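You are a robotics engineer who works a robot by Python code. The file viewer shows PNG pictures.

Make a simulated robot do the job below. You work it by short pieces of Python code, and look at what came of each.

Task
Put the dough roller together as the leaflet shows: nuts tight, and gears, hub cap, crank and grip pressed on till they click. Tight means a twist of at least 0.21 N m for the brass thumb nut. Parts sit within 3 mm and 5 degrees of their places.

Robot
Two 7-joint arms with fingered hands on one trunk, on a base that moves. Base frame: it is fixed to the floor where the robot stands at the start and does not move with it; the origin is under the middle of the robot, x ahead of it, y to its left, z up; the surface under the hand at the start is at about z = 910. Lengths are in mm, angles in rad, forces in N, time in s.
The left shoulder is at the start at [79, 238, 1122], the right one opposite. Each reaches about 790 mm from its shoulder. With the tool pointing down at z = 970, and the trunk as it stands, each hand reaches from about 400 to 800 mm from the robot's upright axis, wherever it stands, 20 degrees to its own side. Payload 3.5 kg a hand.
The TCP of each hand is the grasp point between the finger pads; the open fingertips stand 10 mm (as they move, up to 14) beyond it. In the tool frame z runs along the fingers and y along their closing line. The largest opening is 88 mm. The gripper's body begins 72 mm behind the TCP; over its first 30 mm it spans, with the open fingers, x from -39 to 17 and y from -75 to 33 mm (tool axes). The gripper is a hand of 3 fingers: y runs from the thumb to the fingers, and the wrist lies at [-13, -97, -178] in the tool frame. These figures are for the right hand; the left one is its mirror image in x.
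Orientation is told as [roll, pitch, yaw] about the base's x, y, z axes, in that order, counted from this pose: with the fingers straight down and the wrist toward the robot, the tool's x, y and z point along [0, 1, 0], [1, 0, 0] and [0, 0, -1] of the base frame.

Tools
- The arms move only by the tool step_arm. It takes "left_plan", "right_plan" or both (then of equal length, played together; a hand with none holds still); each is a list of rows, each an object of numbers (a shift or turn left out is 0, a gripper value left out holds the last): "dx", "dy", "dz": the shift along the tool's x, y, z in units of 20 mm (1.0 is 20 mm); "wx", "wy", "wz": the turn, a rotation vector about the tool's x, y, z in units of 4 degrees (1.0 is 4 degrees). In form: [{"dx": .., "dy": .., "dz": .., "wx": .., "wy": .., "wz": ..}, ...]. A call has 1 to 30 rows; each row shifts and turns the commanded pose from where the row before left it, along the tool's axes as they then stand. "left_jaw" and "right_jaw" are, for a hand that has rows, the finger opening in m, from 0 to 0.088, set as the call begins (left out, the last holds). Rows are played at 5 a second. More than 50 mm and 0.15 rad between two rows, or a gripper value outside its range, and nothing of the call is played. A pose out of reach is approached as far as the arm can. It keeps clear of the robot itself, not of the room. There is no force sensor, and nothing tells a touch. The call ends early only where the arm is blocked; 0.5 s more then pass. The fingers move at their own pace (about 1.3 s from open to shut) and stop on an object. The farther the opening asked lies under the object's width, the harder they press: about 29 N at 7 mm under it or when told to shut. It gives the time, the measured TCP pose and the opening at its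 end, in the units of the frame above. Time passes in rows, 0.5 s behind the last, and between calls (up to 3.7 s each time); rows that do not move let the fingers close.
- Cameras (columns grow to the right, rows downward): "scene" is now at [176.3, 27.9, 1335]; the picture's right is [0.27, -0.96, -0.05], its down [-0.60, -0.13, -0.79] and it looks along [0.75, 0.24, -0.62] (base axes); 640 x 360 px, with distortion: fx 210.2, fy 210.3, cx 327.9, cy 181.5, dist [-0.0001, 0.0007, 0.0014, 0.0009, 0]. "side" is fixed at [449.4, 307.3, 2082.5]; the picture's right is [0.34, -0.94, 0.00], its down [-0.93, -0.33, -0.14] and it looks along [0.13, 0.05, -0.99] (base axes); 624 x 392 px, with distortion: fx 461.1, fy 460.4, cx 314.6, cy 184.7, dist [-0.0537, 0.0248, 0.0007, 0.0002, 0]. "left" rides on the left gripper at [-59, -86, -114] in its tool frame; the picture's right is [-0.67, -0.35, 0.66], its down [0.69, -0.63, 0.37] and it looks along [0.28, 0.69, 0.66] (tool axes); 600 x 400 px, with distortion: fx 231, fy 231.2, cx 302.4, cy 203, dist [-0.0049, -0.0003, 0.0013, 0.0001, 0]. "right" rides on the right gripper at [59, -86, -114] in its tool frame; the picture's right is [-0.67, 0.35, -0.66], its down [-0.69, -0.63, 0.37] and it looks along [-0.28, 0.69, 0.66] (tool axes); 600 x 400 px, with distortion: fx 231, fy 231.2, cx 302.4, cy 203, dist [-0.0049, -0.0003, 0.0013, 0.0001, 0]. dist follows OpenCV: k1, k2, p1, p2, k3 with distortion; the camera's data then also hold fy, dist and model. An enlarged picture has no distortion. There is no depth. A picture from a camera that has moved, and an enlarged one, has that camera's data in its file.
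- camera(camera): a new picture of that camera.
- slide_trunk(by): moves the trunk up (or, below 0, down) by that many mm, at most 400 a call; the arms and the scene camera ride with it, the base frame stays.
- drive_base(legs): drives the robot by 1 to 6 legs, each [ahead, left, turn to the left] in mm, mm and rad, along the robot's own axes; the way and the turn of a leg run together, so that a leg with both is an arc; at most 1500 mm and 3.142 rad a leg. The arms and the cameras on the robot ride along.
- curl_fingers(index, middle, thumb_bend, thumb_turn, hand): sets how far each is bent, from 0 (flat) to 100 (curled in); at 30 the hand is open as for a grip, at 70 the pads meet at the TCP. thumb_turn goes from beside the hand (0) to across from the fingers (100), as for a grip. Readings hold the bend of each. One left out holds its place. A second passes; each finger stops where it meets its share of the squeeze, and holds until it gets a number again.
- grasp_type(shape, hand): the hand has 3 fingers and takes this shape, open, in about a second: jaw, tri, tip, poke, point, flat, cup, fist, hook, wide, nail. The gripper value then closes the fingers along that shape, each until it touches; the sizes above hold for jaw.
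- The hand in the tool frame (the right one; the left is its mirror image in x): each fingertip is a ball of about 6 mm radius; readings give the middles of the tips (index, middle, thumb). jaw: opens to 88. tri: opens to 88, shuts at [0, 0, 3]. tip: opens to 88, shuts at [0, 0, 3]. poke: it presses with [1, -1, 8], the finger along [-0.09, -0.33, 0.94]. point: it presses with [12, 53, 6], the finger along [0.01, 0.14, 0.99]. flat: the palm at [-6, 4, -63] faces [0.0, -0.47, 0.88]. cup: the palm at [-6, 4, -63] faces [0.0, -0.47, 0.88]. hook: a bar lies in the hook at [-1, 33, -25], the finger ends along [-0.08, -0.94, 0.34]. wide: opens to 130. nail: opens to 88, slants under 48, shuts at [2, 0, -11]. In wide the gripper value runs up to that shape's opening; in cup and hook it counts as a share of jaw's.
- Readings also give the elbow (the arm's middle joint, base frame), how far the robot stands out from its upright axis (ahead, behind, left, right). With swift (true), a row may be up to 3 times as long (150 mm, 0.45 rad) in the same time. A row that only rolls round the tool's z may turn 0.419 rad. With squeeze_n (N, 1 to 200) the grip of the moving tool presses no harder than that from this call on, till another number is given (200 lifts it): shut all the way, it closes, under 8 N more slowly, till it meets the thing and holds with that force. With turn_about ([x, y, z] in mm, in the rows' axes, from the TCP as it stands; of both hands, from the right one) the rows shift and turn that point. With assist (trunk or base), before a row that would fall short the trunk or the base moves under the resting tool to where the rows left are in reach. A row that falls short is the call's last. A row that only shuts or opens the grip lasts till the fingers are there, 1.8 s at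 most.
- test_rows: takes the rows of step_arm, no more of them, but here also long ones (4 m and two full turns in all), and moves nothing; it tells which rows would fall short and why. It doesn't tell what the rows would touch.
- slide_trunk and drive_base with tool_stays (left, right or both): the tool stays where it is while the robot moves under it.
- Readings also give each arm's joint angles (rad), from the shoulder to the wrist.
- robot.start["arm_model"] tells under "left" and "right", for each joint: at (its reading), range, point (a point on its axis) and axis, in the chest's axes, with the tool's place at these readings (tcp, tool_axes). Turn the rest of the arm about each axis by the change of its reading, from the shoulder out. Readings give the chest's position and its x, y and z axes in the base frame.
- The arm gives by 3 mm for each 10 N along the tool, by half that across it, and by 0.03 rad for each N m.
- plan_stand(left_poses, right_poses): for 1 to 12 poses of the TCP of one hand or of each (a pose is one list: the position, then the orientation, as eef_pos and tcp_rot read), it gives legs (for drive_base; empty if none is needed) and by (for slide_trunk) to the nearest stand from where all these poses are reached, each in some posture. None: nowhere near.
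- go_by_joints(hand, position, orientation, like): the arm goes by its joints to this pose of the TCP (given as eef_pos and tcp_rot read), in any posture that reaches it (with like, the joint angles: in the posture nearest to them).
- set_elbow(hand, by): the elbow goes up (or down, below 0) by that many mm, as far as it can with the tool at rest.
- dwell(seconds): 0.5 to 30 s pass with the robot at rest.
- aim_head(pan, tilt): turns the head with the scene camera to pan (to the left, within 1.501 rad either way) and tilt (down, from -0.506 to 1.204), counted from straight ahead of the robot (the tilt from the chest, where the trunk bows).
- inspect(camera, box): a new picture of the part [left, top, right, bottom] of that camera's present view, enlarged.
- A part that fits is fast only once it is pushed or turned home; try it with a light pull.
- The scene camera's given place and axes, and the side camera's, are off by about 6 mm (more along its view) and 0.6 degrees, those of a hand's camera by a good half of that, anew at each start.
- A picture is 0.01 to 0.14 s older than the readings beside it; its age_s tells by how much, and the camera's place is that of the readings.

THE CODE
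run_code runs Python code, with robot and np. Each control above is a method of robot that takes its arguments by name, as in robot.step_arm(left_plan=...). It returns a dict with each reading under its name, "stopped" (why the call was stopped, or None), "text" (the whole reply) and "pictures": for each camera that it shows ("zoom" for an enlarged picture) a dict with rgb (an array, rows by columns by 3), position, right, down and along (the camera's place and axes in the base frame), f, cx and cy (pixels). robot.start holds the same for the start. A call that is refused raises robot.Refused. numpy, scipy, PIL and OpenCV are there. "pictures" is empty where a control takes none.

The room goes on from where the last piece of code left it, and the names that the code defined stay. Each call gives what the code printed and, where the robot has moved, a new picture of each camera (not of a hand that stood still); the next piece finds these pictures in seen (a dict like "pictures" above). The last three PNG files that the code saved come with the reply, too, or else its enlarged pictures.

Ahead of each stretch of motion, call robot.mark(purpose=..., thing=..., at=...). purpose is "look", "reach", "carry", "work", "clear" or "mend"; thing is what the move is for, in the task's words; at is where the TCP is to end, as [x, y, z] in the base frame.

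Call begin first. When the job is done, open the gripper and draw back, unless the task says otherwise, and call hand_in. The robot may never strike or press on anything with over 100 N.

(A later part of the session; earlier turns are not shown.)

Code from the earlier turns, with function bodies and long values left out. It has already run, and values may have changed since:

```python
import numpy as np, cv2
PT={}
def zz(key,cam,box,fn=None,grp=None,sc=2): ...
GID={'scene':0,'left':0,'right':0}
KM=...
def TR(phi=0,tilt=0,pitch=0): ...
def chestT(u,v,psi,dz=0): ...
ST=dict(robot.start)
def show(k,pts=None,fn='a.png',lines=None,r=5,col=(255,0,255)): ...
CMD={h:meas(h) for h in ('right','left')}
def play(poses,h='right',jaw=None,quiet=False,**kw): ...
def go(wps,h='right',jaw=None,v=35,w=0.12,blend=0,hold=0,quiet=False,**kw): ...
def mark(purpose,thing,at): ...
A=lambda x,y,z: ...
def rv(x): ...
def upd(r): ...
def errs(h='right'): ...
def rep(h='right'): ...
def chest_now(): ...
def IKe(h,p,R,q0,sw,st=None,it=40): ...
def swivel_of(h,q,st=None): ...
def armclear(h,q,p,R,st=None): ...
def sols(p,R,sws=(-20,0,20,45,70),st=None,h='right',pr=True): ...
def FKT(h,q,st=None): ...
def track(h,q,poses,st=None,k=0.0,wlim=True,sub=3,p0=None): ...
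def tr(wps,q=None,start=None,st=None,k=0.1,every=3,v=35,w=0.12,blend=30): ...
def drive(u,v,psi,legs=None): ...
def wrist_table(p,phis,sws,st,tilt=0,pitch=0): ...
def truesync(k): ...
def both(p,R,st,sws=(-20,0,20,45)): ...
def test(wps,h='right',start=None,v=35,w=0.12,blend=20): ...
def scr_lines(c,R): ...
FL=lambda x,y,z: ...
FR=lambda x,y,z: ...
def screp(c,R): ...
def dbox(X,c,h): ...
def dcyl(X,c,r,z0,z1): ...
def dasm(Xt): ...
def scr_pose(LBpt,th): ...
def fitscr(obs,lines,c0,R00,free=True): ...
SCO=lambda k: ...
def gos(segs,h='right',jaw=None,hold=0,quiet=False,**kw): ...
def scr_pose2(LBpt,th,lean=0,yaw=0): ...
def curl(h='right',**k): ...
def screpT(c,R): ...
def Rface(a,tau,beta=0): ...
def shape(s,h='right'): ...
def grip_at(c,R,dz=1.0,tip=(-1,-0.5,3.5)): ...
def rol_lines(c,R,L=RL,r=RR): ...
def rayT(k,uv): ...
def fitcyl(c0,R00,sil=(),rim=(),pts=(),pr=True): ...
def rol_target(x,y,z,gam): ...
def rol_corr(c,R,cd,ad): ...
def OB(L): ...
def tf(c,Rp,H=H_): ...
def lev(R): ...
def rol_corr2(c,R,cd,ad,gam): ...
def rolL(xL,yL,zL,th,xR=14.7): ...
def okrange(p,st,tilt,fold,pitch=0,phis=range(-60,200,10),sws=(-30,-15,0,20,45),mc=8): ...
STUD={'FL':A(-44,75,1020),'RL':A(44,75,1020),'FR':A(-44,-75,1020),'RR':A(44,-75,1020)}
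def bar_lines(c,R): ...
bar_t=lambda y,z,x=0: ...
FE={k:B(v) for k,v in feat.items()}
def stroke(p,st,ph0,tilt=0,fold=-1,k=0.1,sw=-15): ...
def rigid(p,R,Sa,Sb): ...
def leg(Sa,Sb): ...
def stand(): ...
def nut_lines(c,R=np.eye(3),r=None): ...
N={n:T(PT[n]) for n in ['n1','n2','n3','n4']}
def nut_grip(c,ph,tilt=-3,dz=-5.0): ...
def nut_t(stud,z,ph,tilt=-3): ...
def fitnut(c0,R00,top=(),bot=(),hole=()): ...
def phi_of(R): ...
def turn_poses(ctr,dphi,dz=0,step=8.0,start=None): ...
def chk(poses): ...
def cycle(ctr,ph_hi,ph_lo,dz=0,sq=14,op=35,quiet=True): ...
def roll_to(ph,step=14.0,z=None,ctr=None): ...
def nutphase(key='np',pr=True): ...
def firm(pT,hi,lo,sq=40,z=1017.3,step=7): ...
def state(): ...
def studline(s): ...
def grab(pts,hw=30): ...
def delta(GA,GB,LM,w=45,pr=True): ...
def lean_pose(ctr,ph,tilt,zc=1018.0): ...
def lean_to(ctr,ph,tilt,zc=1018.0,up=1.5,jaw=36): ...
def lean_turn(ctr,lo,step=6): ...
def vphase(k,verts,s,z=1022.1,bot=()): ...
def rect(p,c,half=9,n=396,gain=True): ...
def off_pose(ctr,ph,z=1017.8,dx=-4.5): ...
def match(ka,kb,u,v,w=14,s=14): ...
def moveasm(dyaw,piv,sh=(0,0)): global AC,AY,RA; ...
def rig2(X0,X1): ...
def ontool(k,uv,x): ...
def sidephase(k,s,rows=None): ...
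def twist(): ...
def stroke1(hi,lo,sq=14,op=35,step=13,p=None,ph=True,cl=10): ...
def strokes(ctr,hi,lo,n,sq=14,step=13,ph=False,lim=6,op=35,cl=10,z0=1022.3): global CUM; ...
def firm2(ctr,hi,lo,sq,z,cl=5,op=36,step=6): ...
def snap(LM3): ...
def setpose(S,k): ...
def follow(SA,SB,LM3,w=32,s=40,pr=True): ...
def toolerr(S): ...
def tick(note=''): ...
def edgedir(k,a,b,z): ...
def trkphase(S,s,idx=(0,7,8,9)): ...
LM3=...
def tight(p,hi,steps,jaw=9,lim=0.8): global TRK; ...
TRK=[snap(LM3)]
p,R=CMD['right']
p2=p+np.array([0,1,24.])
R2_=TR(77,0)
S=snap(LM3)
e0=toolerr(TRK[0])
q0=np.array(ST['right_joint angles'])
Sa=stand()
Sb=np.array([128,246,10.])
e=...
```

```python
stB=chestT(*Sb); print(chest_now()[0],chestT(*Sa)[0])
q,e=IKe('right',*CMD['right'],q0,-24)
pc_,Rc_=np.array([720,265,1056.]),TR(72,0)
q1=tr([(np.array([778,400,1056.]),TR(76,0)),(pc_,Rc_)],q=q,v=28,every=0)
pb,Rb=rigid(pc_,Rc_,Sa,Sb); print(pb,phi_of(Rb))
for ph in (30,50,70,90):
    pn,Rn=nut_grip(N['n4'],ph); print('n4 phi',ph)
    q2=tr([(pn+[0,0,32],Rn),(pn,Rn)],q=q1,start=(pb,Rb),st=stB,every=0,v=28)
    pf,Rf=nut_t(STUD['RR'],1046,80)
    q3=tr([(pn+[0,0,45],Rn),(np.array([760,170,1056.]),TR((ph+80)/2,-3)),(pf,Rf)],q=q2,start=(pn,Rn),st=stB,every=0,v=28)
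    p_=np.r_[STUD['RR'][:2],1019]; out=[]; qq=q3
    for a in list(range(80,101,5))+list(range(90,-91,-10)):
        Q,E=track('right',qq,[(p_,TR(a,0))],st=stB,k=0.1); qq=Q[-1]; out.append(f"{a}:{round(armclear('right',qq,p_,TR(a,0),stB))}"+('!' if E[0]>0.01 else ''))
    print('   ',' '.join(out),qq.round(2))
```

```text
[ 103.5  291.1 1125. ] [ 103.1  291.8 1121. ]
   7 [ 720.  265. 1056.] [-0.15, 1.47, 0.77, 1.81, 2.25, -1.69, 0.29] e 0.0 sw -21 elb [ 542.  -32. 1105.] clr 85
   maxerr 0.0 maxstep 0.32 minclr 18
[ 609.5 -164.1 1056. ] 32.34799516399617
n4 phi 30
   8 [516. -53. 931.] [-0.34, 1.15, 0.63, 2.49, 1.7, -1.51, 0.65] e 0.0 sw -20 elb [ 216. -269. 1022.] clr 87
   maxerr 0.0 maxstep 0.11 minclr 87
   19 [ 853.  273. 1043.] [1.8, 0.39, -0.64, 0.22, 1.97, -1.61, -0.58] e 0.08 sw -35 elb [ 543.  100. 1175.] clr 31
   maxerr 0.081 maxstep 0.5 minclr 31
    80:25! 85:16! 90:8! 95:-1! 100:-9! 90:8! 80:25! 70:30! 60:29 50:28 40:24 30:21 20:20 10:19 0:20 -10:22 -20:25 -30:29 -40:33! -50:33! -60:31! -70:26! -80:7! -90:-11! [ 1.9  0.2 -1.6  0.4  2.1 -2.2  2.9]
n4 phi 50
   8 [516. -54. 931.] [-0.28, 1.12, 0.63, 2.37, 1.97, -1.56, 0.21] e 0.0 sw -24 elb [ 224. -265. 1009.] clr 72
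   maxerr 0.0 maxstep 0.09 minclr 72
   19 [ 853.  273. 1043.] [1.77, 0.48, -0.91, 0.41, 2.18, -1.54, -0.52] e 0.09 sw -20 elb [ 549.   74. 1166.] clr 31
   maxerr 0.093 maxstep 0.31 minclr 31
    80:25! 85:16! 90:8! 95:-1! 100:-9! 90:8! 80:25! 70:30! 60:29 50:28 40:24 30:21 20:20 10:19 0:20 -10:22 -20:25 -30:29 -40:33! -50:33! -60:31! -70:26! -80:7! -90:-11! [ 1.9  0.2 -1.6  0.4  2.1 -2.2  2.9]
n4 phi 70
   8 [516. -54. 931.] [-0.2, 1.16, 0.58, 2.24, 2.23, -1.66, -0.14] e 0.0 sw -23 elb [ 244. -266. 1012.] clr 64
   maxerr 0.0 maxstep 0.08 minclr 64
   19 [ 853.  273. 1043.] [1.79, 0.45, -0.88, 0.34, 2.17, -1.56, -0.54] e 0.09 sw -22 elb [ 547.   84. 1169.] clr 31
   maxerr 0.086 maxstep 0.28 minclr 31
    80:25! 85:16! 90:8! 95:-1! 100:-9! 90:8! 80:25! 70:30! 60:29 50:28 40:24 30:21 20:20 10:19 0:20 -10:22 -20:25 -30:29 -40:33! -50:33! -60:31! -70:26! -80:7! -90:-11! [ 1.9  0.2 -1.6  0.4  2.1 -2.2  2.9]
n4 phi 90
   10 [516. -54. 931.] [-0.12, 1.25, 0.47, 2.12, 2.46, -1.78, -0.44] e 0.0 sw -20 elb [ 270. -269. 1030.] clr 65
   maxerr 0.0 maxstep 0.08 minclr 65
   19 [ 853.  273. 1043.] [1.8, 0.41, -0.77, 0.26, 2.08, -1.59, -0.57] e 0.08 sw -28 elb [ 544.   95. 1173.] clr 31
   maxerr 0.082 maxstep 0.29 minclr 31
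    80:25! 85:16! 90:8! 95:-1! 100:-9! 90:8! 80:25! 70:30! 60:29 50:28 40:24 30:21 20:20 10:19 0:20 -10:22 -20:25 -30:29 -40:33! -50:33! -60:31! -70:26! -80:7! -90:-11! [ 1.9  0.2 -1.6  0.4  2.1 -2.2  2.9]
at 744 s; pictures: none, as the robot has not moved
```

```python
def RH(r,dn=0):
    "tool z along the assembly's +y; r=0 closing line level, wrist toward robot; r=90 thumb on top; dn: tool z dips down by dn about tool y"
    Rb=RA@np.array([[0,1,0],[0,0,1],[1,0,0.]])   # x up, y away, z left
    Rb=np.c_[RA@[0,0,1.],RA@[1.,0,0],RA@[0,1.,0]]
    R=Rb@rv([0,0,r]); 
    if R[2,1]>1e-9: R=Rb@rv([0,0,-r])
    return R@rv([0,-dn,0]) if (R@rv([0,-dn,0]))[2,2]<=(R@rv([0,dn,0]))[2,2] else R@rv([0,dn,0])
print(RH(45).round(2),np.linalg.det(RH(45)))
for Sb in ([102,255,22.],[115,250,16.]):
    Sb=np.array(Sb); stB=chestT(*Sb); print('STAND',Sb)
    pb,Rb=rigid(pc_,Rc_,Sa,Sb); print(pb,phi_of(Rb))
    pn,Rn=nut_grip(N['n4'],70)
    q2=tr([(pn+[0,0,32],Rn),(pn,Rn)],q=q1,start=(pb,Rb),st=stB,every=0,v=28)
    pf,Rf=nut_t(STUD['RR'],1046,78)
    q3=tr([(pn+[0,0,45],Rn),(np.array([760,170,1056.]),TR(74,-3)),(pf,Rf)],q=q2,start=(pn,Rn),st=stB,every=0,v=28)
    p_=np.r_[STUD['RR'][:2],1019]; out=[]; qq=q3
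    for a in list(range(80,91,5))+list(range(80,-91,-10)):
        Q,E=track('right',qq,[(p_,TR(a,0))],st=stB,k=0.1); qq=Q[-1]; out.append(f"{a}:{round(armclear('right',qq,p_,TR(a,0),stB))}"+('!' if E[0]>0.01 else ''))
    print('   ',' '.join(out),qq.round(2))
    for r in (30,45,60,90):
        print('  r',r); sols(A(-14.6,-112,991.3),RH(r),sws=(-10,10,30,50),st=stB)
```

```text
[[ 0.7  0.7  0.1]
 [-0.1 -0.1  1. ]
 [ 0.7 -0.7  0. ]] 0.9999999999999999
STAND [102. 255.  22.]
[ 658.3  -46.  1056. ] 44.347995163996174
   8 [516. -54. 931.] [-0.43, 0.93, 0.93, 2.21, 2.33, -1.88, -0.14] e 0.0 sw -31 elb [ 238. -221.  985.] clr 49
   maxerr 0.0 maxstep 0.08 minclr 49
   19 [ 853.  273. 1043.] [1.64, 0.69, -0.55, 0.43, 1.96, -1.75, -0.43] e 0.0 sw -40 elb [ 568.   99. 1156.] clr 34
   maxerr 0.0 maxstep 0.29 minclr 34
    80:25! 85:16! 90:8! 80:25! 70:30! 60:29! 50:28! 40:24! 30:21! 20:20! 10:19! 0:20! -10:22! -20:25! -30:26! -40:18! -50:12! -60:18! -70:17! -80:7! -90:-11! [ 1.8  0.4 -1.2  0.2  1.8 -2.4  2.9]
  r 30
    + -10: [-2.1, 0.4, -1.0] m0.73 c36 | 10: [-2.9, 0.1, 0.1] m-0.07 c43 | 30: [2.0, 0.3, 1.6] m0.72 c43 | 50: [1.8, 0.6, 1.8] m0.11 c43
    - -10: [1.2, -0.4, 2.3] m0.70 c36 | 10: [0.3, -0.1, -3.0] m0.05 c43 | 30: [-1.0, -0.3, -1.4] m0.71 c43 | 50: [-1.0, -0.6, -1.0] m0.11 c43
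  r 45
    + -10: [-1.8, 0.5, -1.1] m0.82 c48 | 10: [-1.6, 0.2, -1.0] m0.81 c65 | 30: [1.3, 0.1, 2.6] m0.40 c65 | 50: [1.5, 0.4, 2.4] m0.09 c65
    - -10: [1.6, -0.5, 2.3] m0.73 c48 | 10: [1.7, -0.2, 2.2] m0.77 c65 | 30: [-1.8, -0.1, -0.5] m0.68 c65 | 50: [-1.4, -0.4, -0.5] m0.09 c65
  r 60
    + -10: [-1.6, 0.7, -1.2] m0.89 c60 | 10: [-1.2, 0.4, -1.3] m0.88 c83 | 30: [-0.2, 0.3, -2.0] m0.66 c83 | 50: [0.9, 0.4, -3.0] m0.04 c83
    - -10: [1.9, -0.7, 2.3] m0.67 c60 | 10: [2.2, -0.4, 2.1] m0.69 c83 | 30: [3.1, -0.3, 1.2] m-0.24 c83 | 50: [-2.0, -0.4, 0.4] m0.08 c83
  r 90
    + -10: [-1.4, 1.1, -1.2] m1.13 c69 | 10: [-0.9, 0.9, -1.4] m1.12 c69 | 30: [-0.4, 0.8, -1.7] m0.69 c69 | 50: [0.1, 0.8, -2.0] m0.15 c69
    - -10: [2.4, -1.1, 2.5] m0.47 c69 | 10: [2.7, -0.9, 2.3] m0.15 c69 | 30: [-3.1, -0.8, 1.9] m-0.25 c69 | 50: [-2.6, -0.8, 1.6] m0.15 c69
STAND [115. 250.  16.]
[ 636.7 -107.5 1056. ] 38.347995163996174
   7 [516. -54. 931.] [-0.33, 1.04, 0.76, 2.23, 2.28, -1.78, -0.13] e 0.0 sw -28 elb [ 241. -244.  995.] clr 55
   maxerr 0.0 maxstep 0.08 minclr 55
   19 [ 853.  273. 1043.] [1.75, 0.52, -0.6, 0.26, 1.95, -1.67, -0.52] e 0.03 sw -38 elb [ 555.  106. 1172.] clr 34
   maxerr 0.026 maxstep 0.36 minclr 34
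    80:25! 85:16! 90:8! 80:25! 70:30 60:29 50:28 40:24 30:21 20:20 10:19 0:20 -10:22 -20:25 -30:29 -40:33 -50:24! -60:21! -70:19! -80:7! -90:-11! [ 1.9  0.3 -1.4  0.2  1.9 -2.3  2.9]
  r 30
    + -10: [-2.2, 0.4, -0.9] m0.64 c38 | 10: [-3.0, 0.2, 0.2] m-0.14 c43 | 30: [2.1, 0.3, 1.5] m0.69 c43 | 50: [1.9, 0.6, 1.8] m0.19 c43
    - -10: [1.1, -0.4, 2.4] m0.61 c38 | 10: [0.2, -0.2, -2.9] m0.14 c43 | 30: [-0.9, -0.3, -1.5] m0.69 c43 | 50: [-0.9, -0.6, -1.0] m0.19 c43
  r 45
    + -10: [-1.9, 0.5, -1.1] m0.86 c50 | 10: [-1.7, 0.2, -0.9] m0.85 c65 | 30: [1.6, 0.1, 2.4] m0.60 c65 | 50: [1.6, 0.4, 2.4] m0.17 c65
    - -10: [1.5, -0.5, 2.3] m0.67 c50 | 10: [1.6, -0.2, 2.4] m0.65 c65 | 30: [-1.5, -0.1, -0.7] m0.68 c65 | 50: [-1.3, -0.4, -0.5] m0.17 c65
  r 60
    + -10: [-1.7, 0.7, -1.2] m0.93 c62 | 10: [-1.2, 0.4, -1.2] m0.92 c83 | 30: [-0.2, 0.2, -2.0] m0.67 c83 | 50: [0.9, 0.4, -2.9] m0.07 c83
    - -10: [1.8, -0.7, 2.4] m0.65 c62 | 10: [2.1, -0.4, 2.1] m0.73 c83 | 30: [3.1, -0.2, 1.3] m-0.19 c83 | 50: [-2.0, -0.4, 0.4] m0.18 c83
  r 90
    + -10: [-1.4, 1.1, -1.2] m1.18 c69 | 10: [-0.9, 0.9, -1.3] m1.17 c69 | 30: [-0.4, 0.8, -1.6] m0.70 c69 | 50: [0.1, 0.8, -2.0] m0.23 c69
    - -10: [2.4, -1.1, 2.5] m0.47 c69 | 10: [2.7, -0.9, 2.3] m0.16 c69 | 30: [-3.1, -0.8, 1.9] m-0.25 c69 | 50: [-2.6, -0.8, 1.6] m0.23 c69
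at 744 s; pictures: none, as the robot has not moved
```

```python
import inspect as _i
print(KM['right']['rng'].round(2).tolist())
print(ST['right_joint angles'], chest_now(), stand())
print(FKT('right',np.array(ST['right_joint angles']),None)[2].round(0))
for S in [(87.6,273.5,49.7),(90,262,35),(92,258,27),(102,255,22)]:
    st=chestT(*S); print('STAND',S,'shoulder',FKT('right',np.array(ST['right_joint angles']),st)[2][1].round(0))
    for nm,(p,R) in dict(n4=nut_grip(N[4] if 4 in N else N['n4'],70) if isinstance(N,dict) else nut_grip(N[3],70),RR70=(np.r_[STUD['RR'][:2],1022],TR(70)),RR0=(np.r_[STUD['RR'][:2],1022],TR(0)),RRm=(np.r_[STUD['RR'][:2],1022],TR(-60))).items():
        o=sols(p,R,sws=(-30,-15,0),st=st,pr=False); print('  ',nm,[(sg,sw,q.round(1).tolist()) for sg,sw,q,m in o if sg<0])
```

```text
[[-1.15, 2.97], [-0.4, 2.57], [-2.57, 2.57], [0.03, 2.51], [-2.86, 2.86], [-2.86, 2.86], [-3.0, 3.0]]
[1.422, 1.588, -1.121, 1.422, 2.281, -1.213, 0.012] (array([ 103.5,  291.1, 1125. ]), array([[ 0.6, -0.8,  0.1],
       [ 0.8,  0.6,  0.1],
       [-0.2,  0. ,  1. ]])) [ 87.6 273.5  49.7]
[[ 260.  206. 1119.]
 [ 322.  183. 1132.]
 [ 404.  150. 1149.]
 [ 607.  100. 1192.]
 [ 676.  165. 1205.]
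 [ 771.  334. 1222.]
 [ 779.  366. 1178.]]
STAND (87.6, 273.5, 49.7) shoulder [ 322.  183. 1128.]
   n4 [(-1, -30, [-0.9, 0.4, 1.5, 2.1, 2.6, -2.1, -0.4]), (-1, -15, [-1.1, 0.4, 1.3, 2.1, 2.5, -1.8, -0.6]), (-1, 0, [-1.3, 0.5, 1.2, 2.0, 2.6, -1.5, -0.9])]
   RR70 [(-1, -30, [0.6, 1.4, 0.2, 1.2, 2.1, -1.8, -0.0]), (-1, -15, [0.5, 1.6, -0.0, 1.2, 2.3, -1.6, -0.1]), (-1, 0, [0.6, 1.7, -0.4, 1.2, 2.4, -1.4, -0.3])]
   RR0 [(-1, -30, [0.6, 1.3, 0.2, 1.6, 1.5, -2.1, 1.5]), (-1, -15, [0.5, 1.5, -0.0, 1.6, 1.6, -1.8, 1.5]), (-1, 0, [0.6, 1.7, -0.3, 1.6, 1.6, -1.6, 1.5])]
   RRm [(-1, -15, [1.1, 1.4, -0.6, 1.3, 2.2, -3.0, -3.1]), (-1, 0, [1.3, 1.5, -1.0, 1.3, 2.1, -2.5, 2.9])]
STAND (90, 262, 35) shoulder [ 294.  115. 1128.]
   n4 [(-1, -30, [-0.7, 0.7, 1.2, 2.2, 2.4, -1.9, -0.3]), (-1, -15, [-0.9, 0.8, 1.2, 2.2, 2.4, -1.6, -0.5]), (-1, 0, [-1.2, 0.9, 1.1, 2.2, 2.4, -1.3, -0.7])]
   RR70 [(-1, -30, [1.2, 1.1, -0.5, 1.0, 2.1, -1.7, -0.1]), (-1, -15, [1.3, 1.2, -0.8, 1.0, 2.2, -1.5, -0.2]), (-1, 0, [1.5, 1.3, -1.1, 1.0, 2.4, -1.4, -0.3])]
   RR0 [(-1, -30, [1.2, 1.1, -0.4, 1.4, 1.4, -2.0, 1.5]), (-1, -15, [1.3, 1.2, -0.7, 1.4, 1.5, -1.8, 1.5]), (-1, 0, [1.5, 1.3, -1.1, 1.4, 1.6, -1.6, 1.5])]
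   RRm [(-1, -30, [1.5, 0.8, -0.6, 0.9, 1.7, -2.8, 2.8]), (-1, -15, [1.5, 0.9, -0.9, 0.9, 1.8, -2.6, 2.8]), (-1, 0, [1.7, 1.0, -1.2, 0.9, 1.9, -2.4, 2.7])]
STAND (92, 258, 27) shoulder [ 273.   85. 1128.]
   n4 [(-1, -30, [-0.5, 0.9, 1.0, 2.2, 2.4, -1.9, -0.2]), (-1, -15, [-0.8, 1.0, 1.0, 2.2, 2.3, -1.6, -0.4]), (-1, 0, [-1.0, 1.1, 1.1, 2.2, 2.4, -1.3, -0.6])]
   RR70 [(-1, -30, [1.5, 0.9, -0.6, 0.7, 2.0, -1.6, -0.2]), (-1, -15, [1.5, 1.0, -0.9, 0.7, 2.2, -1.5, -0.3]), (-1, 0, [1.6, 1.0, -1.2, 0.7, 2.4, -1.4, -0.3])]
   RR0 [(-1, -30, [1.4, 0.9, -0.6, 1.2, 1.3, -1.9, 1.4]), (-1, -15, [1.5, 1.0, -0.9, 1.2, 1.4, -1.7, 1.5]), (-1, 0, [1.6, 1.1, -1.2, 1.2, 1.6, -1.6, 1.5])]
   RRm [(-1, -30, [1.7, 0.5, -0.7, 0.4, 1.2, -2.3, 2.4]), (-1, -15, [1.7, 0.6, -1.0, 0.4, 1.5, -2.3, 2.4]), (-1, 0, [1.8, 0.6, -1.3, 0.4, 1.7, -2.2, 2.4])]
STAND (102, 255, 22) shoulder [ 267.   66. 1128.]
   n4 [(-1, -30, [-0.4, 0.9, 0.9, 2.2, 2.3, -1.9, -0.2]), (-1, -15, [-0.7, 1.1, 0.9, 2.2, 2.3, -1.5, -0.3]), (-1, 0, [-0.9, 1.2, 1.0, 2.2, 2.3, -1.2, -0.5])]
   RR70 [(-1, -30, [1.6, 0.8, -0.7, 0.6, 2.0, -1.6, -0.3]), (-1, -15, [1.6, 0.8, -1.0, 0.6, 2.2, -1.5, -0.3]), (-1, 0, [1.7, 0.8, -1.3, 0.6, 2.5, -1.4, -0.4])]
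   RR0 [(-1, -30, [1.4, 0.7, -0.6, 1.1, 1.3, -1.9, 1.4]), (-1, -15, [1.5, 0.8, -0.9, 1.1, 1.4, -1.7, 1.4]), (-1, 0, [1.7, 0.9, -1.2, 1.1, 1.6, -1.6, 1.5])]
   RRm []
at 744 s; pictures: none, as the robot has not moved
```

```python
print(N)
Sa=stand(); Sb=np.array([90,262,35.])
q0=np.array(ST['right_joint angles'])
ql,e=IKe('right',*CMD['right'],q0,-22); print(ql.round(2),e)
p1=(np.array([776,410,1058.]),TR(79,0))
q1=tr([p1],q=ql,every=0)
p2=rigid(*p1,Sa,Sb); print(p2[0],phi_of(p2[1]))
stb=chestT(*Sb)
n4=N[4] if (isinstance(N,dict) and 4 in N) else (N['n4'] if isinstance(N,dict) else N[3])
pn,Rn=nut_grip(n4,70)
q2=tr([(np.array([600,40,1040.]),TR(68,-2)),(pn+[0,0,32],Rn)],q=q1,start=p2,st=stb,every=2)
print(leg(Sa,Sb))
```

```text
{'n1': array([675.6, 221.7, 933.5]), 'n2': array([678.9, 168.8, 933.4]), 'n3': array([666.6,  92.4, 933.5]), 'n4': array([517.1, -54.4, 933.4])}
[ 1.   1.3 -0.4  1.4  2.1 -1.6  0.2] 4.249983567781554e-06
   0 [ 776.  410. 1058.] [0.94, 1.43, -0.31, 1.42, 2.16, -1.63, 0.18] e 0.0 sw -20 elb [ 613.   99. 1125.] clr 19
   maxerr 0.0 maxstep 0 minclr 19
[ 790.6  219.9 1058. ] 64.34799516399619
   0 [ 778.  208. 1057.] [0.87, 1.49, -0.26, 1.48, 2.2, -1.6, 0.17] e 0.0 sw -18 elb [ 544.  -56. 1127.] clr 104
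   2 [ 729.  161. 1052.] [0.21, 1.71, 0.22, 1.69, 2.33, -1.4, 0.05] e 0.0 sw -4 elb [ 488. -115. 1162.] clr 132
   4 [ 679.  115. 1047.] [-0.15, 1.47, 0.75, 1.87, 2.31, -1.66, 0.19] e 0.0 sw -20 elb [ 452. -148. 1103.] clr 103
   6 [ 629.   68. 1043.] [-0.33, 1.28, 1.04, 2.01, 2.4, -1.86, 0.23] e 0.0 sw -29 elb [ 407. -171. 1065.] clr 65
   8 [ 584.   22. 1025.] [-0.48, 1.1, 1.21, 2.12, 2.49, -1.97, 0.19] e 0.0 sw -33 elb [ 351. -185. 1036.] clr 36
   10 [545. -21. 990.] [-0.58, 0.88, 1.29, 2.17, 2.53, -2.05, 0.04] e 0.0 sw -35 elb [ 290. -186. 1006.] clr 55
   12 [516. -54. 963.] [-0.65, 0.74, 1.32, 2.17, 2.55, -2.08, -0.1] e 0.0 sw -35 elb [ 243. -179.  992.] clr 67
   maxerr 0.0 maxstep 0.42 minclr 36
[-5.950189262413531, -10.165678600103337, -0.25572572640639857]
at 744 s; pictures: none, as the robot has not moved
```

```python
mark('reach','brass thumb nut',pn)
r=upd(robot.set_elbow(hand='right',by=-70)); GID['right']+=1; rep()
go([p1],v=25)
drive(*Sb,legs=[leg(Sa,Sb)])
print(stand(), swivel_of('right',np.array(ST['right_joint angles']),None))
wp=[(np.array([600,40,1040.]),TR(68,-2)),(pn+[0,0,32],Rn)]
test(wp); tr(wp,every=2)
```

```text
t=745.1 right cmd [ 783.5  437.2 1040.6] err [ 0.  -1.3  3.3] [0.02, -0.14, -0.64] eeferr [-1.3 -2.2  3.1] w 35.4 elb [ 618.  113. 1127.] q [1.0, 1.39, -0.41, 1.4, 2.08, -1.55, 0.2] 
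t=746.0 right cmd [ 776.  410. 1058.] err [ 0.6 -0.2  3.9] [-0.12, -0.23, -0.78] eeferr [-0.5 -1.3  3.8] w 35.4 elb [ 610.   90. 1139.] q [0.95, 1.48, -0.36, 1.44, 2.19, -1.58, 0.17] 
robot [ 90.9 260.5] 35.1 | head pan, tilt: [-0.848, 0.55]
t=747.5 right cmd [ 790.4  220.1 1062.6] err [0. 0. 0.] [0.0, 0.0, 0.0] eeferr [-2.2 -0.1 -0.4] w 35.4 elb [ 548.  -46. 1144.] q [0.95, 1.48, -0.36, 1.44, 2.19, -1.58, 0.17] 
[ 90.9 260.5  35.1] -15.969540571804977
13 rows: every row is in reach | hand clr 104
    k 0.0 e0.00 st0.51 c57 [-0.6, 0.7, 1.3, 2.2, 2.6, -2.1, -0.1]
    k 0.1 e0.00 st0.56 c57 [-0.7, 0.7, 1.3, 2.2, 2.5, -2.1, -0.1]
    k 0.3 e0.00 st0.51 c56 [-0.7, 0.7, 1.3, 2.2, 2.5, -2.0, -0.2]
   0 [ 778.  208. 1061.] [0.87, 1.53, -0.32, 1.49, 2.21, -1.54, 0.15] e 0.0 sw -14 elb [ 539.  -59. 1143.] clr 104
   2 [ 728.  162. 1055.] [0.08, 1.78, 0.25, 1.69, 2.37, -1.29, -0.01] e 0.0 sw 2 elb [ 481. -114. 1187.] clr 145
   4 [ 679.  115. 1049.] [-0.19, 1.48, 0.76, 1.87, 2.3, -1.63, 0.17] e 0.0 sw -18 elb [ 449. -149. 1111.] clr 111
   6 [ 629.   68. 1043.] [-0.36, 1.28, 1.03, 2.02, 2.38, -1.83, 0.21] e 0.0 sw -28 elb [ 403. -171. 1071.] clr 71
   8 [ 584.   22. 1025.] [-0.49, 1.09, 1.2, 2.12, 2.47, -1.95, 0.16] e 0.0 sw -33 elb [ 347. -184. 1041.] clr 58
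   10 [545. -21. 990.] [-0.59, 0.87, 1.27, 2.17, 2.51, -2.03, 0.01] e 0.0 sw -35 elb [ 286. -184. 1011.] clr 74
   12 [516. -54. 963.] [-0.66, 0.73, 1.3, 2.17, 2.53, -2.07, -0.13] e 0.0 sw -34 elb [ 240. -177.  997.] clr 70
   maxerr 0.0 maxstep 0.55 minclr 57
at 747 s; pictures: scene, right, left, side
```

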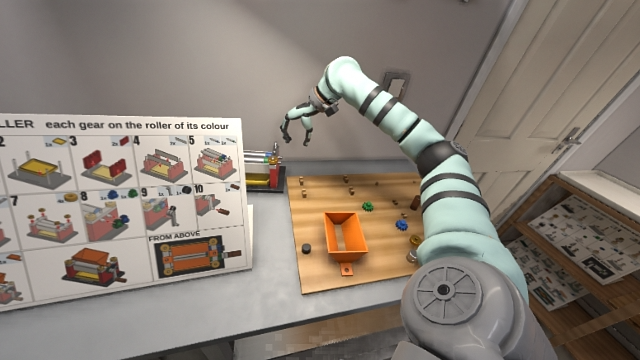

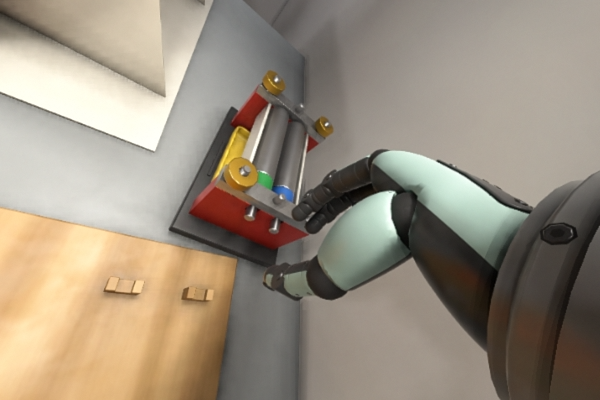

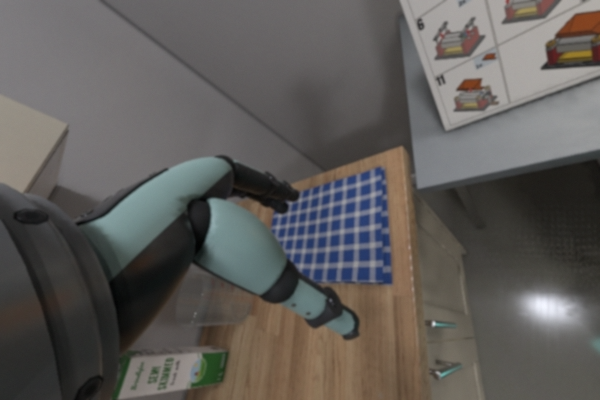

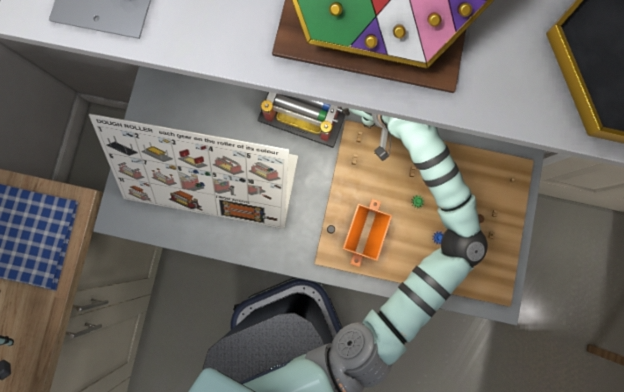

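```python
zz('ax1','right',[210,140,330,240]); zz('lf8','scene',[60,180,250,290]); zz('ax2','right',[200,60,350,160])
```

```text
at 747 s; pictures: 1698_zoom.png, 1699_zoom.png, 1700_zoom.png
```

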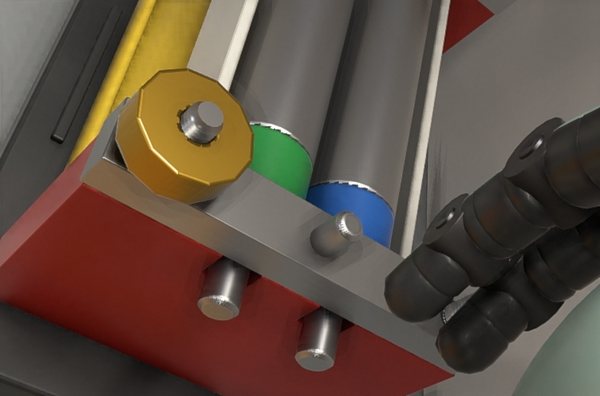

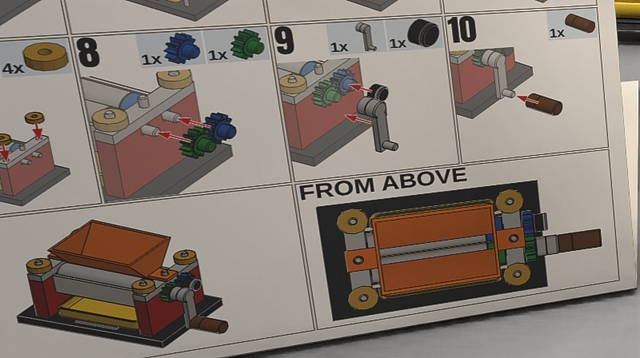

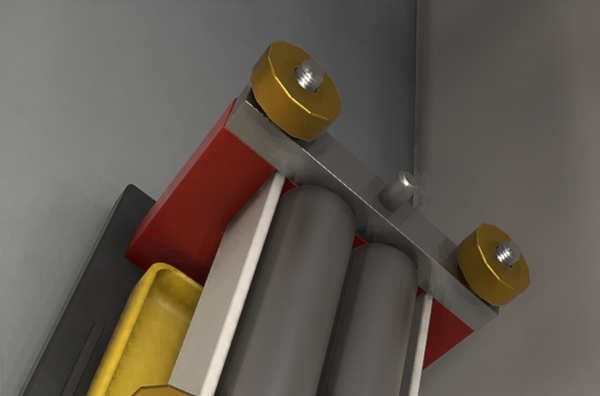

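```python
zz('lf8a','scene',[80,185,150,245],'a.png'); zz('lf9','scene',[140,180,240,232],'b.png'); zz('lfa','scene',[150,230,245,282],'c.png')
```

```text
at 747 s; pictures: a.png, b.png, c.png
```

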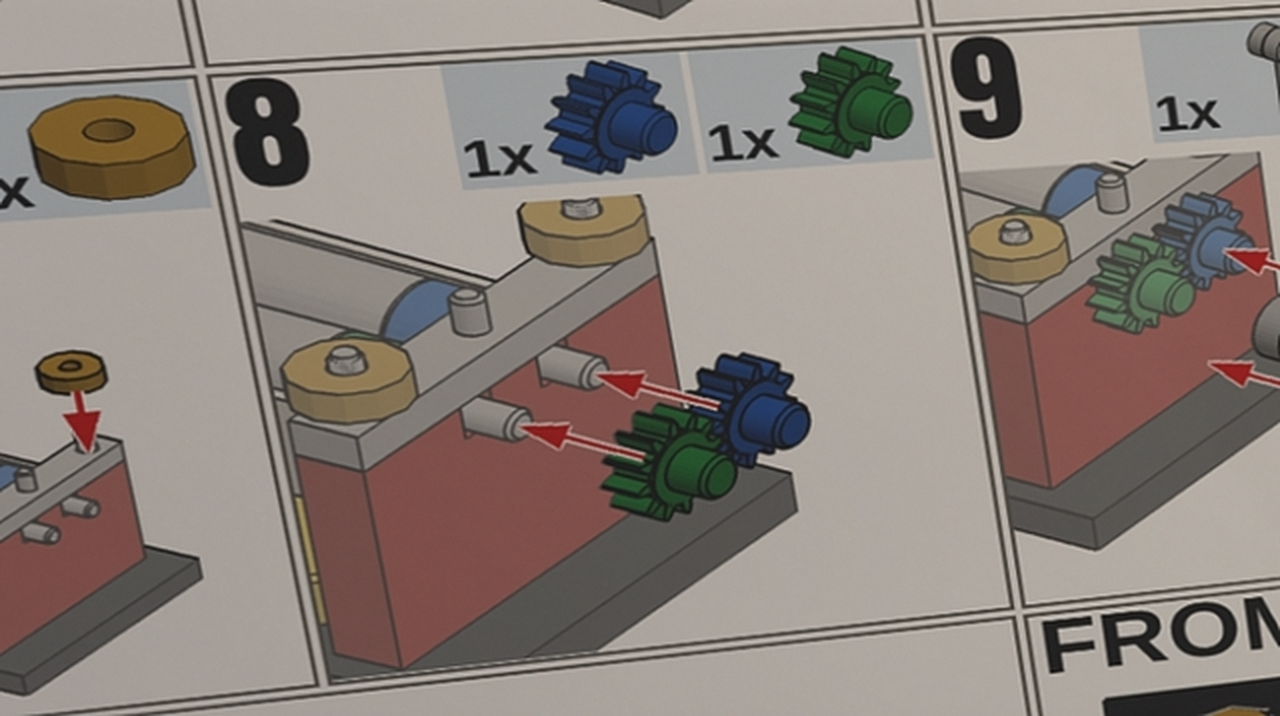

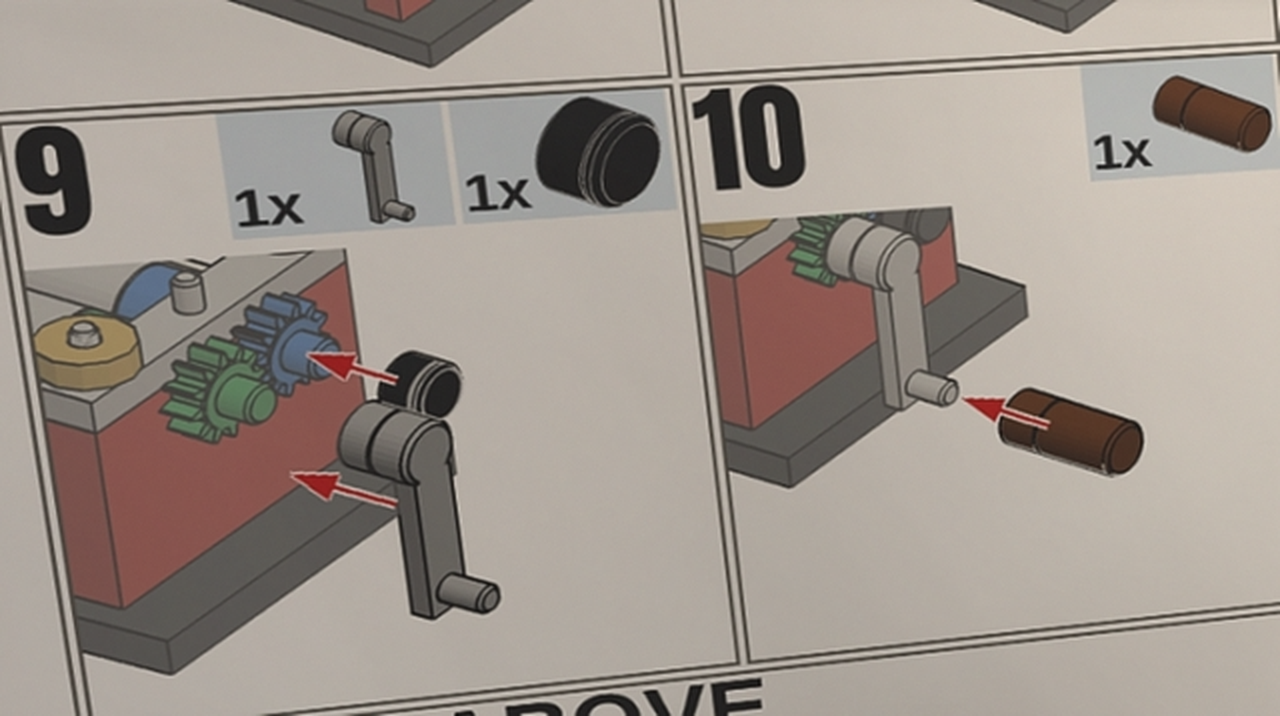

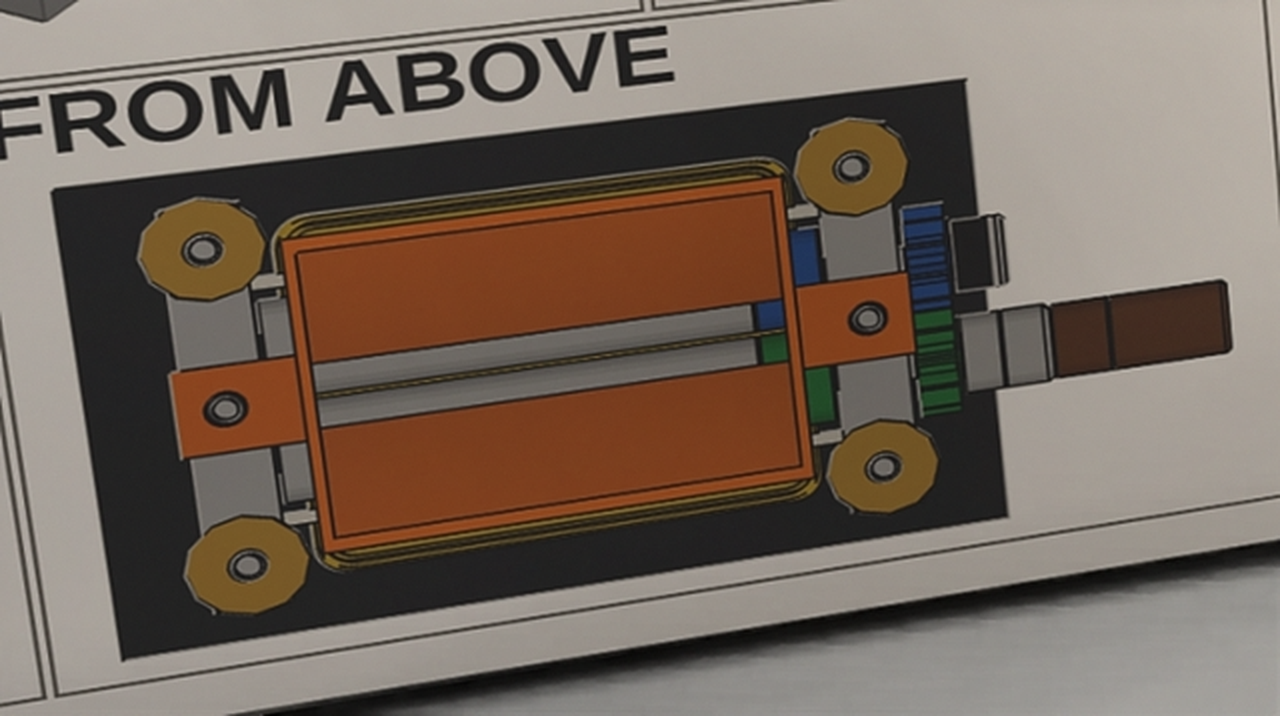

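```python
go(wp,v=38,blend=30,jaw=38,hold=2)
print(swivel_of('right',np.array(ST['right_joint angles']),None))
zz('n4a','right',[215,190,365,290],'a.png'); zz('n4b','right',[0,0,600,400],'b.png')
show('n4b',{k:PT[k] for k in PT},'b.png')
show('n4a',None,'a.png',nut_lines(n4))
```

```text
t=751.6 right cmd [516.  -54.  963.4] err [-3.   0.1 -0.1] [0.29, -0.03, -0.12] eeferr [-4.5 -1.1  0.3] w 35.3 elb [ 242. -167.  988.] q [-0.62, 0.7, 1.32, 2.18, 2.57, -2.15, -0.07] 
-37.74893554944457
at 752 s; pictures: scene, right, side, b.png, a.png
```

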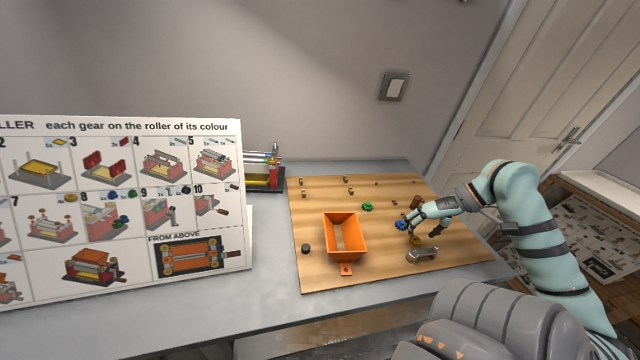

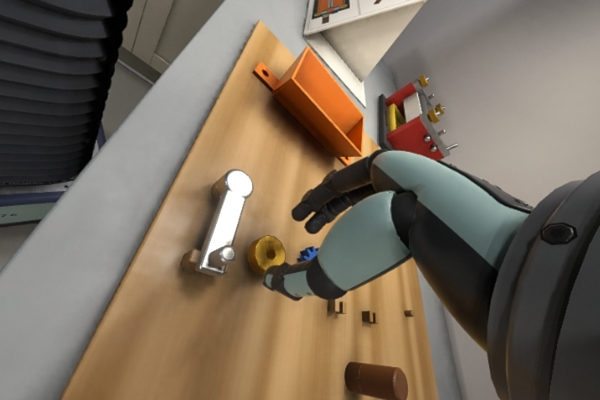

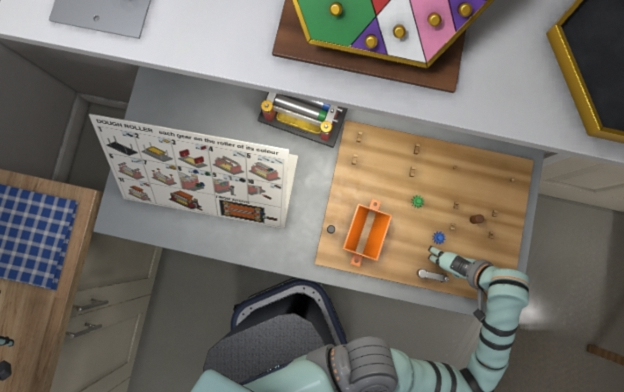

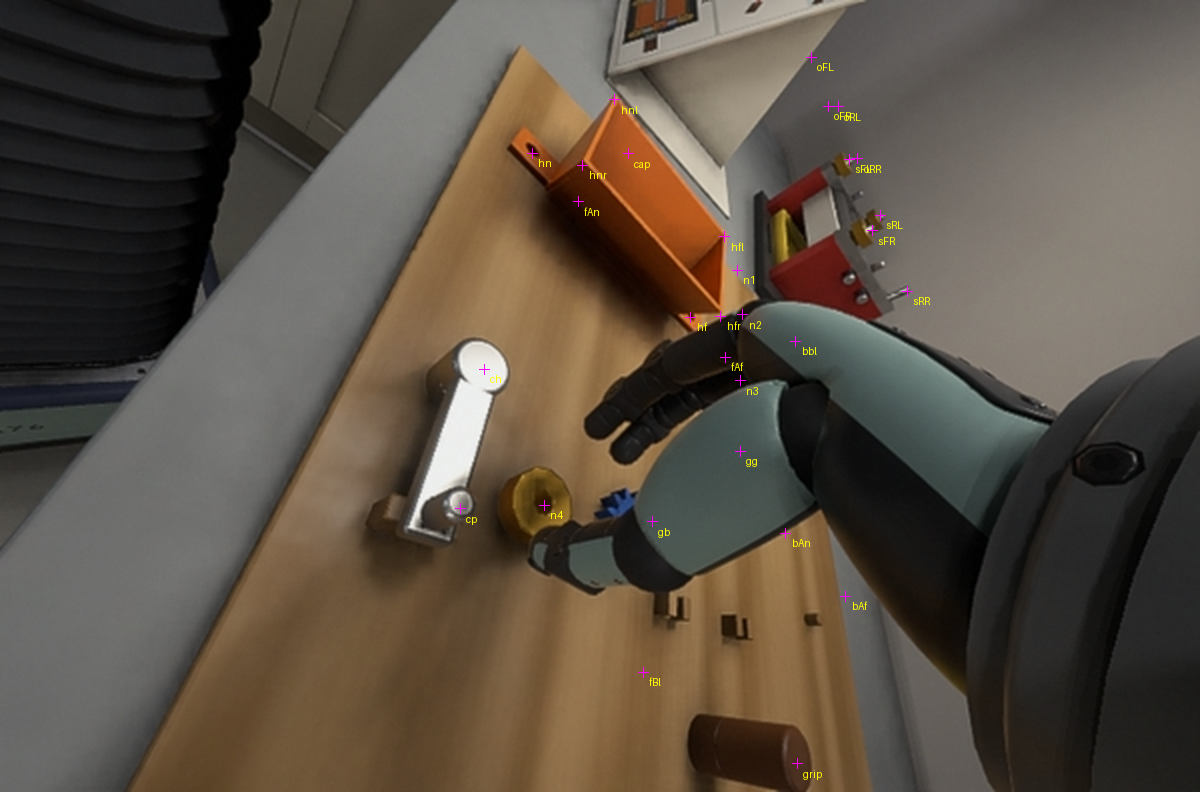

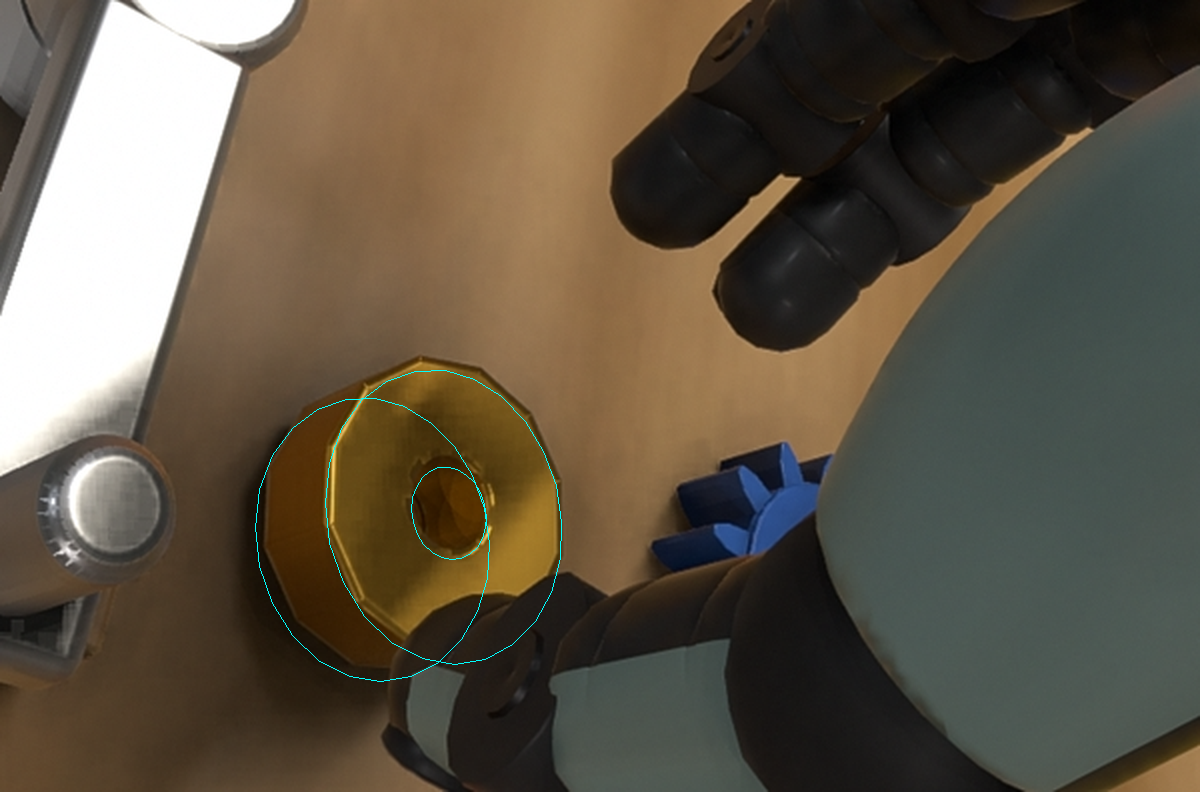

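```python
zz('cr1','right',[135,160,315,280],'a.png'); zz('gr1','right',[325,340,415,400],'b.png'); zz('hp1','right',[225,40,405,160],'c.png')
print(errs())
```

```text
(array([-3. ,  0.1, -0.1]), array([ 0.3, -0. , -0.1]))
at 752 s; pictures: a.png, b.png, c.png
```

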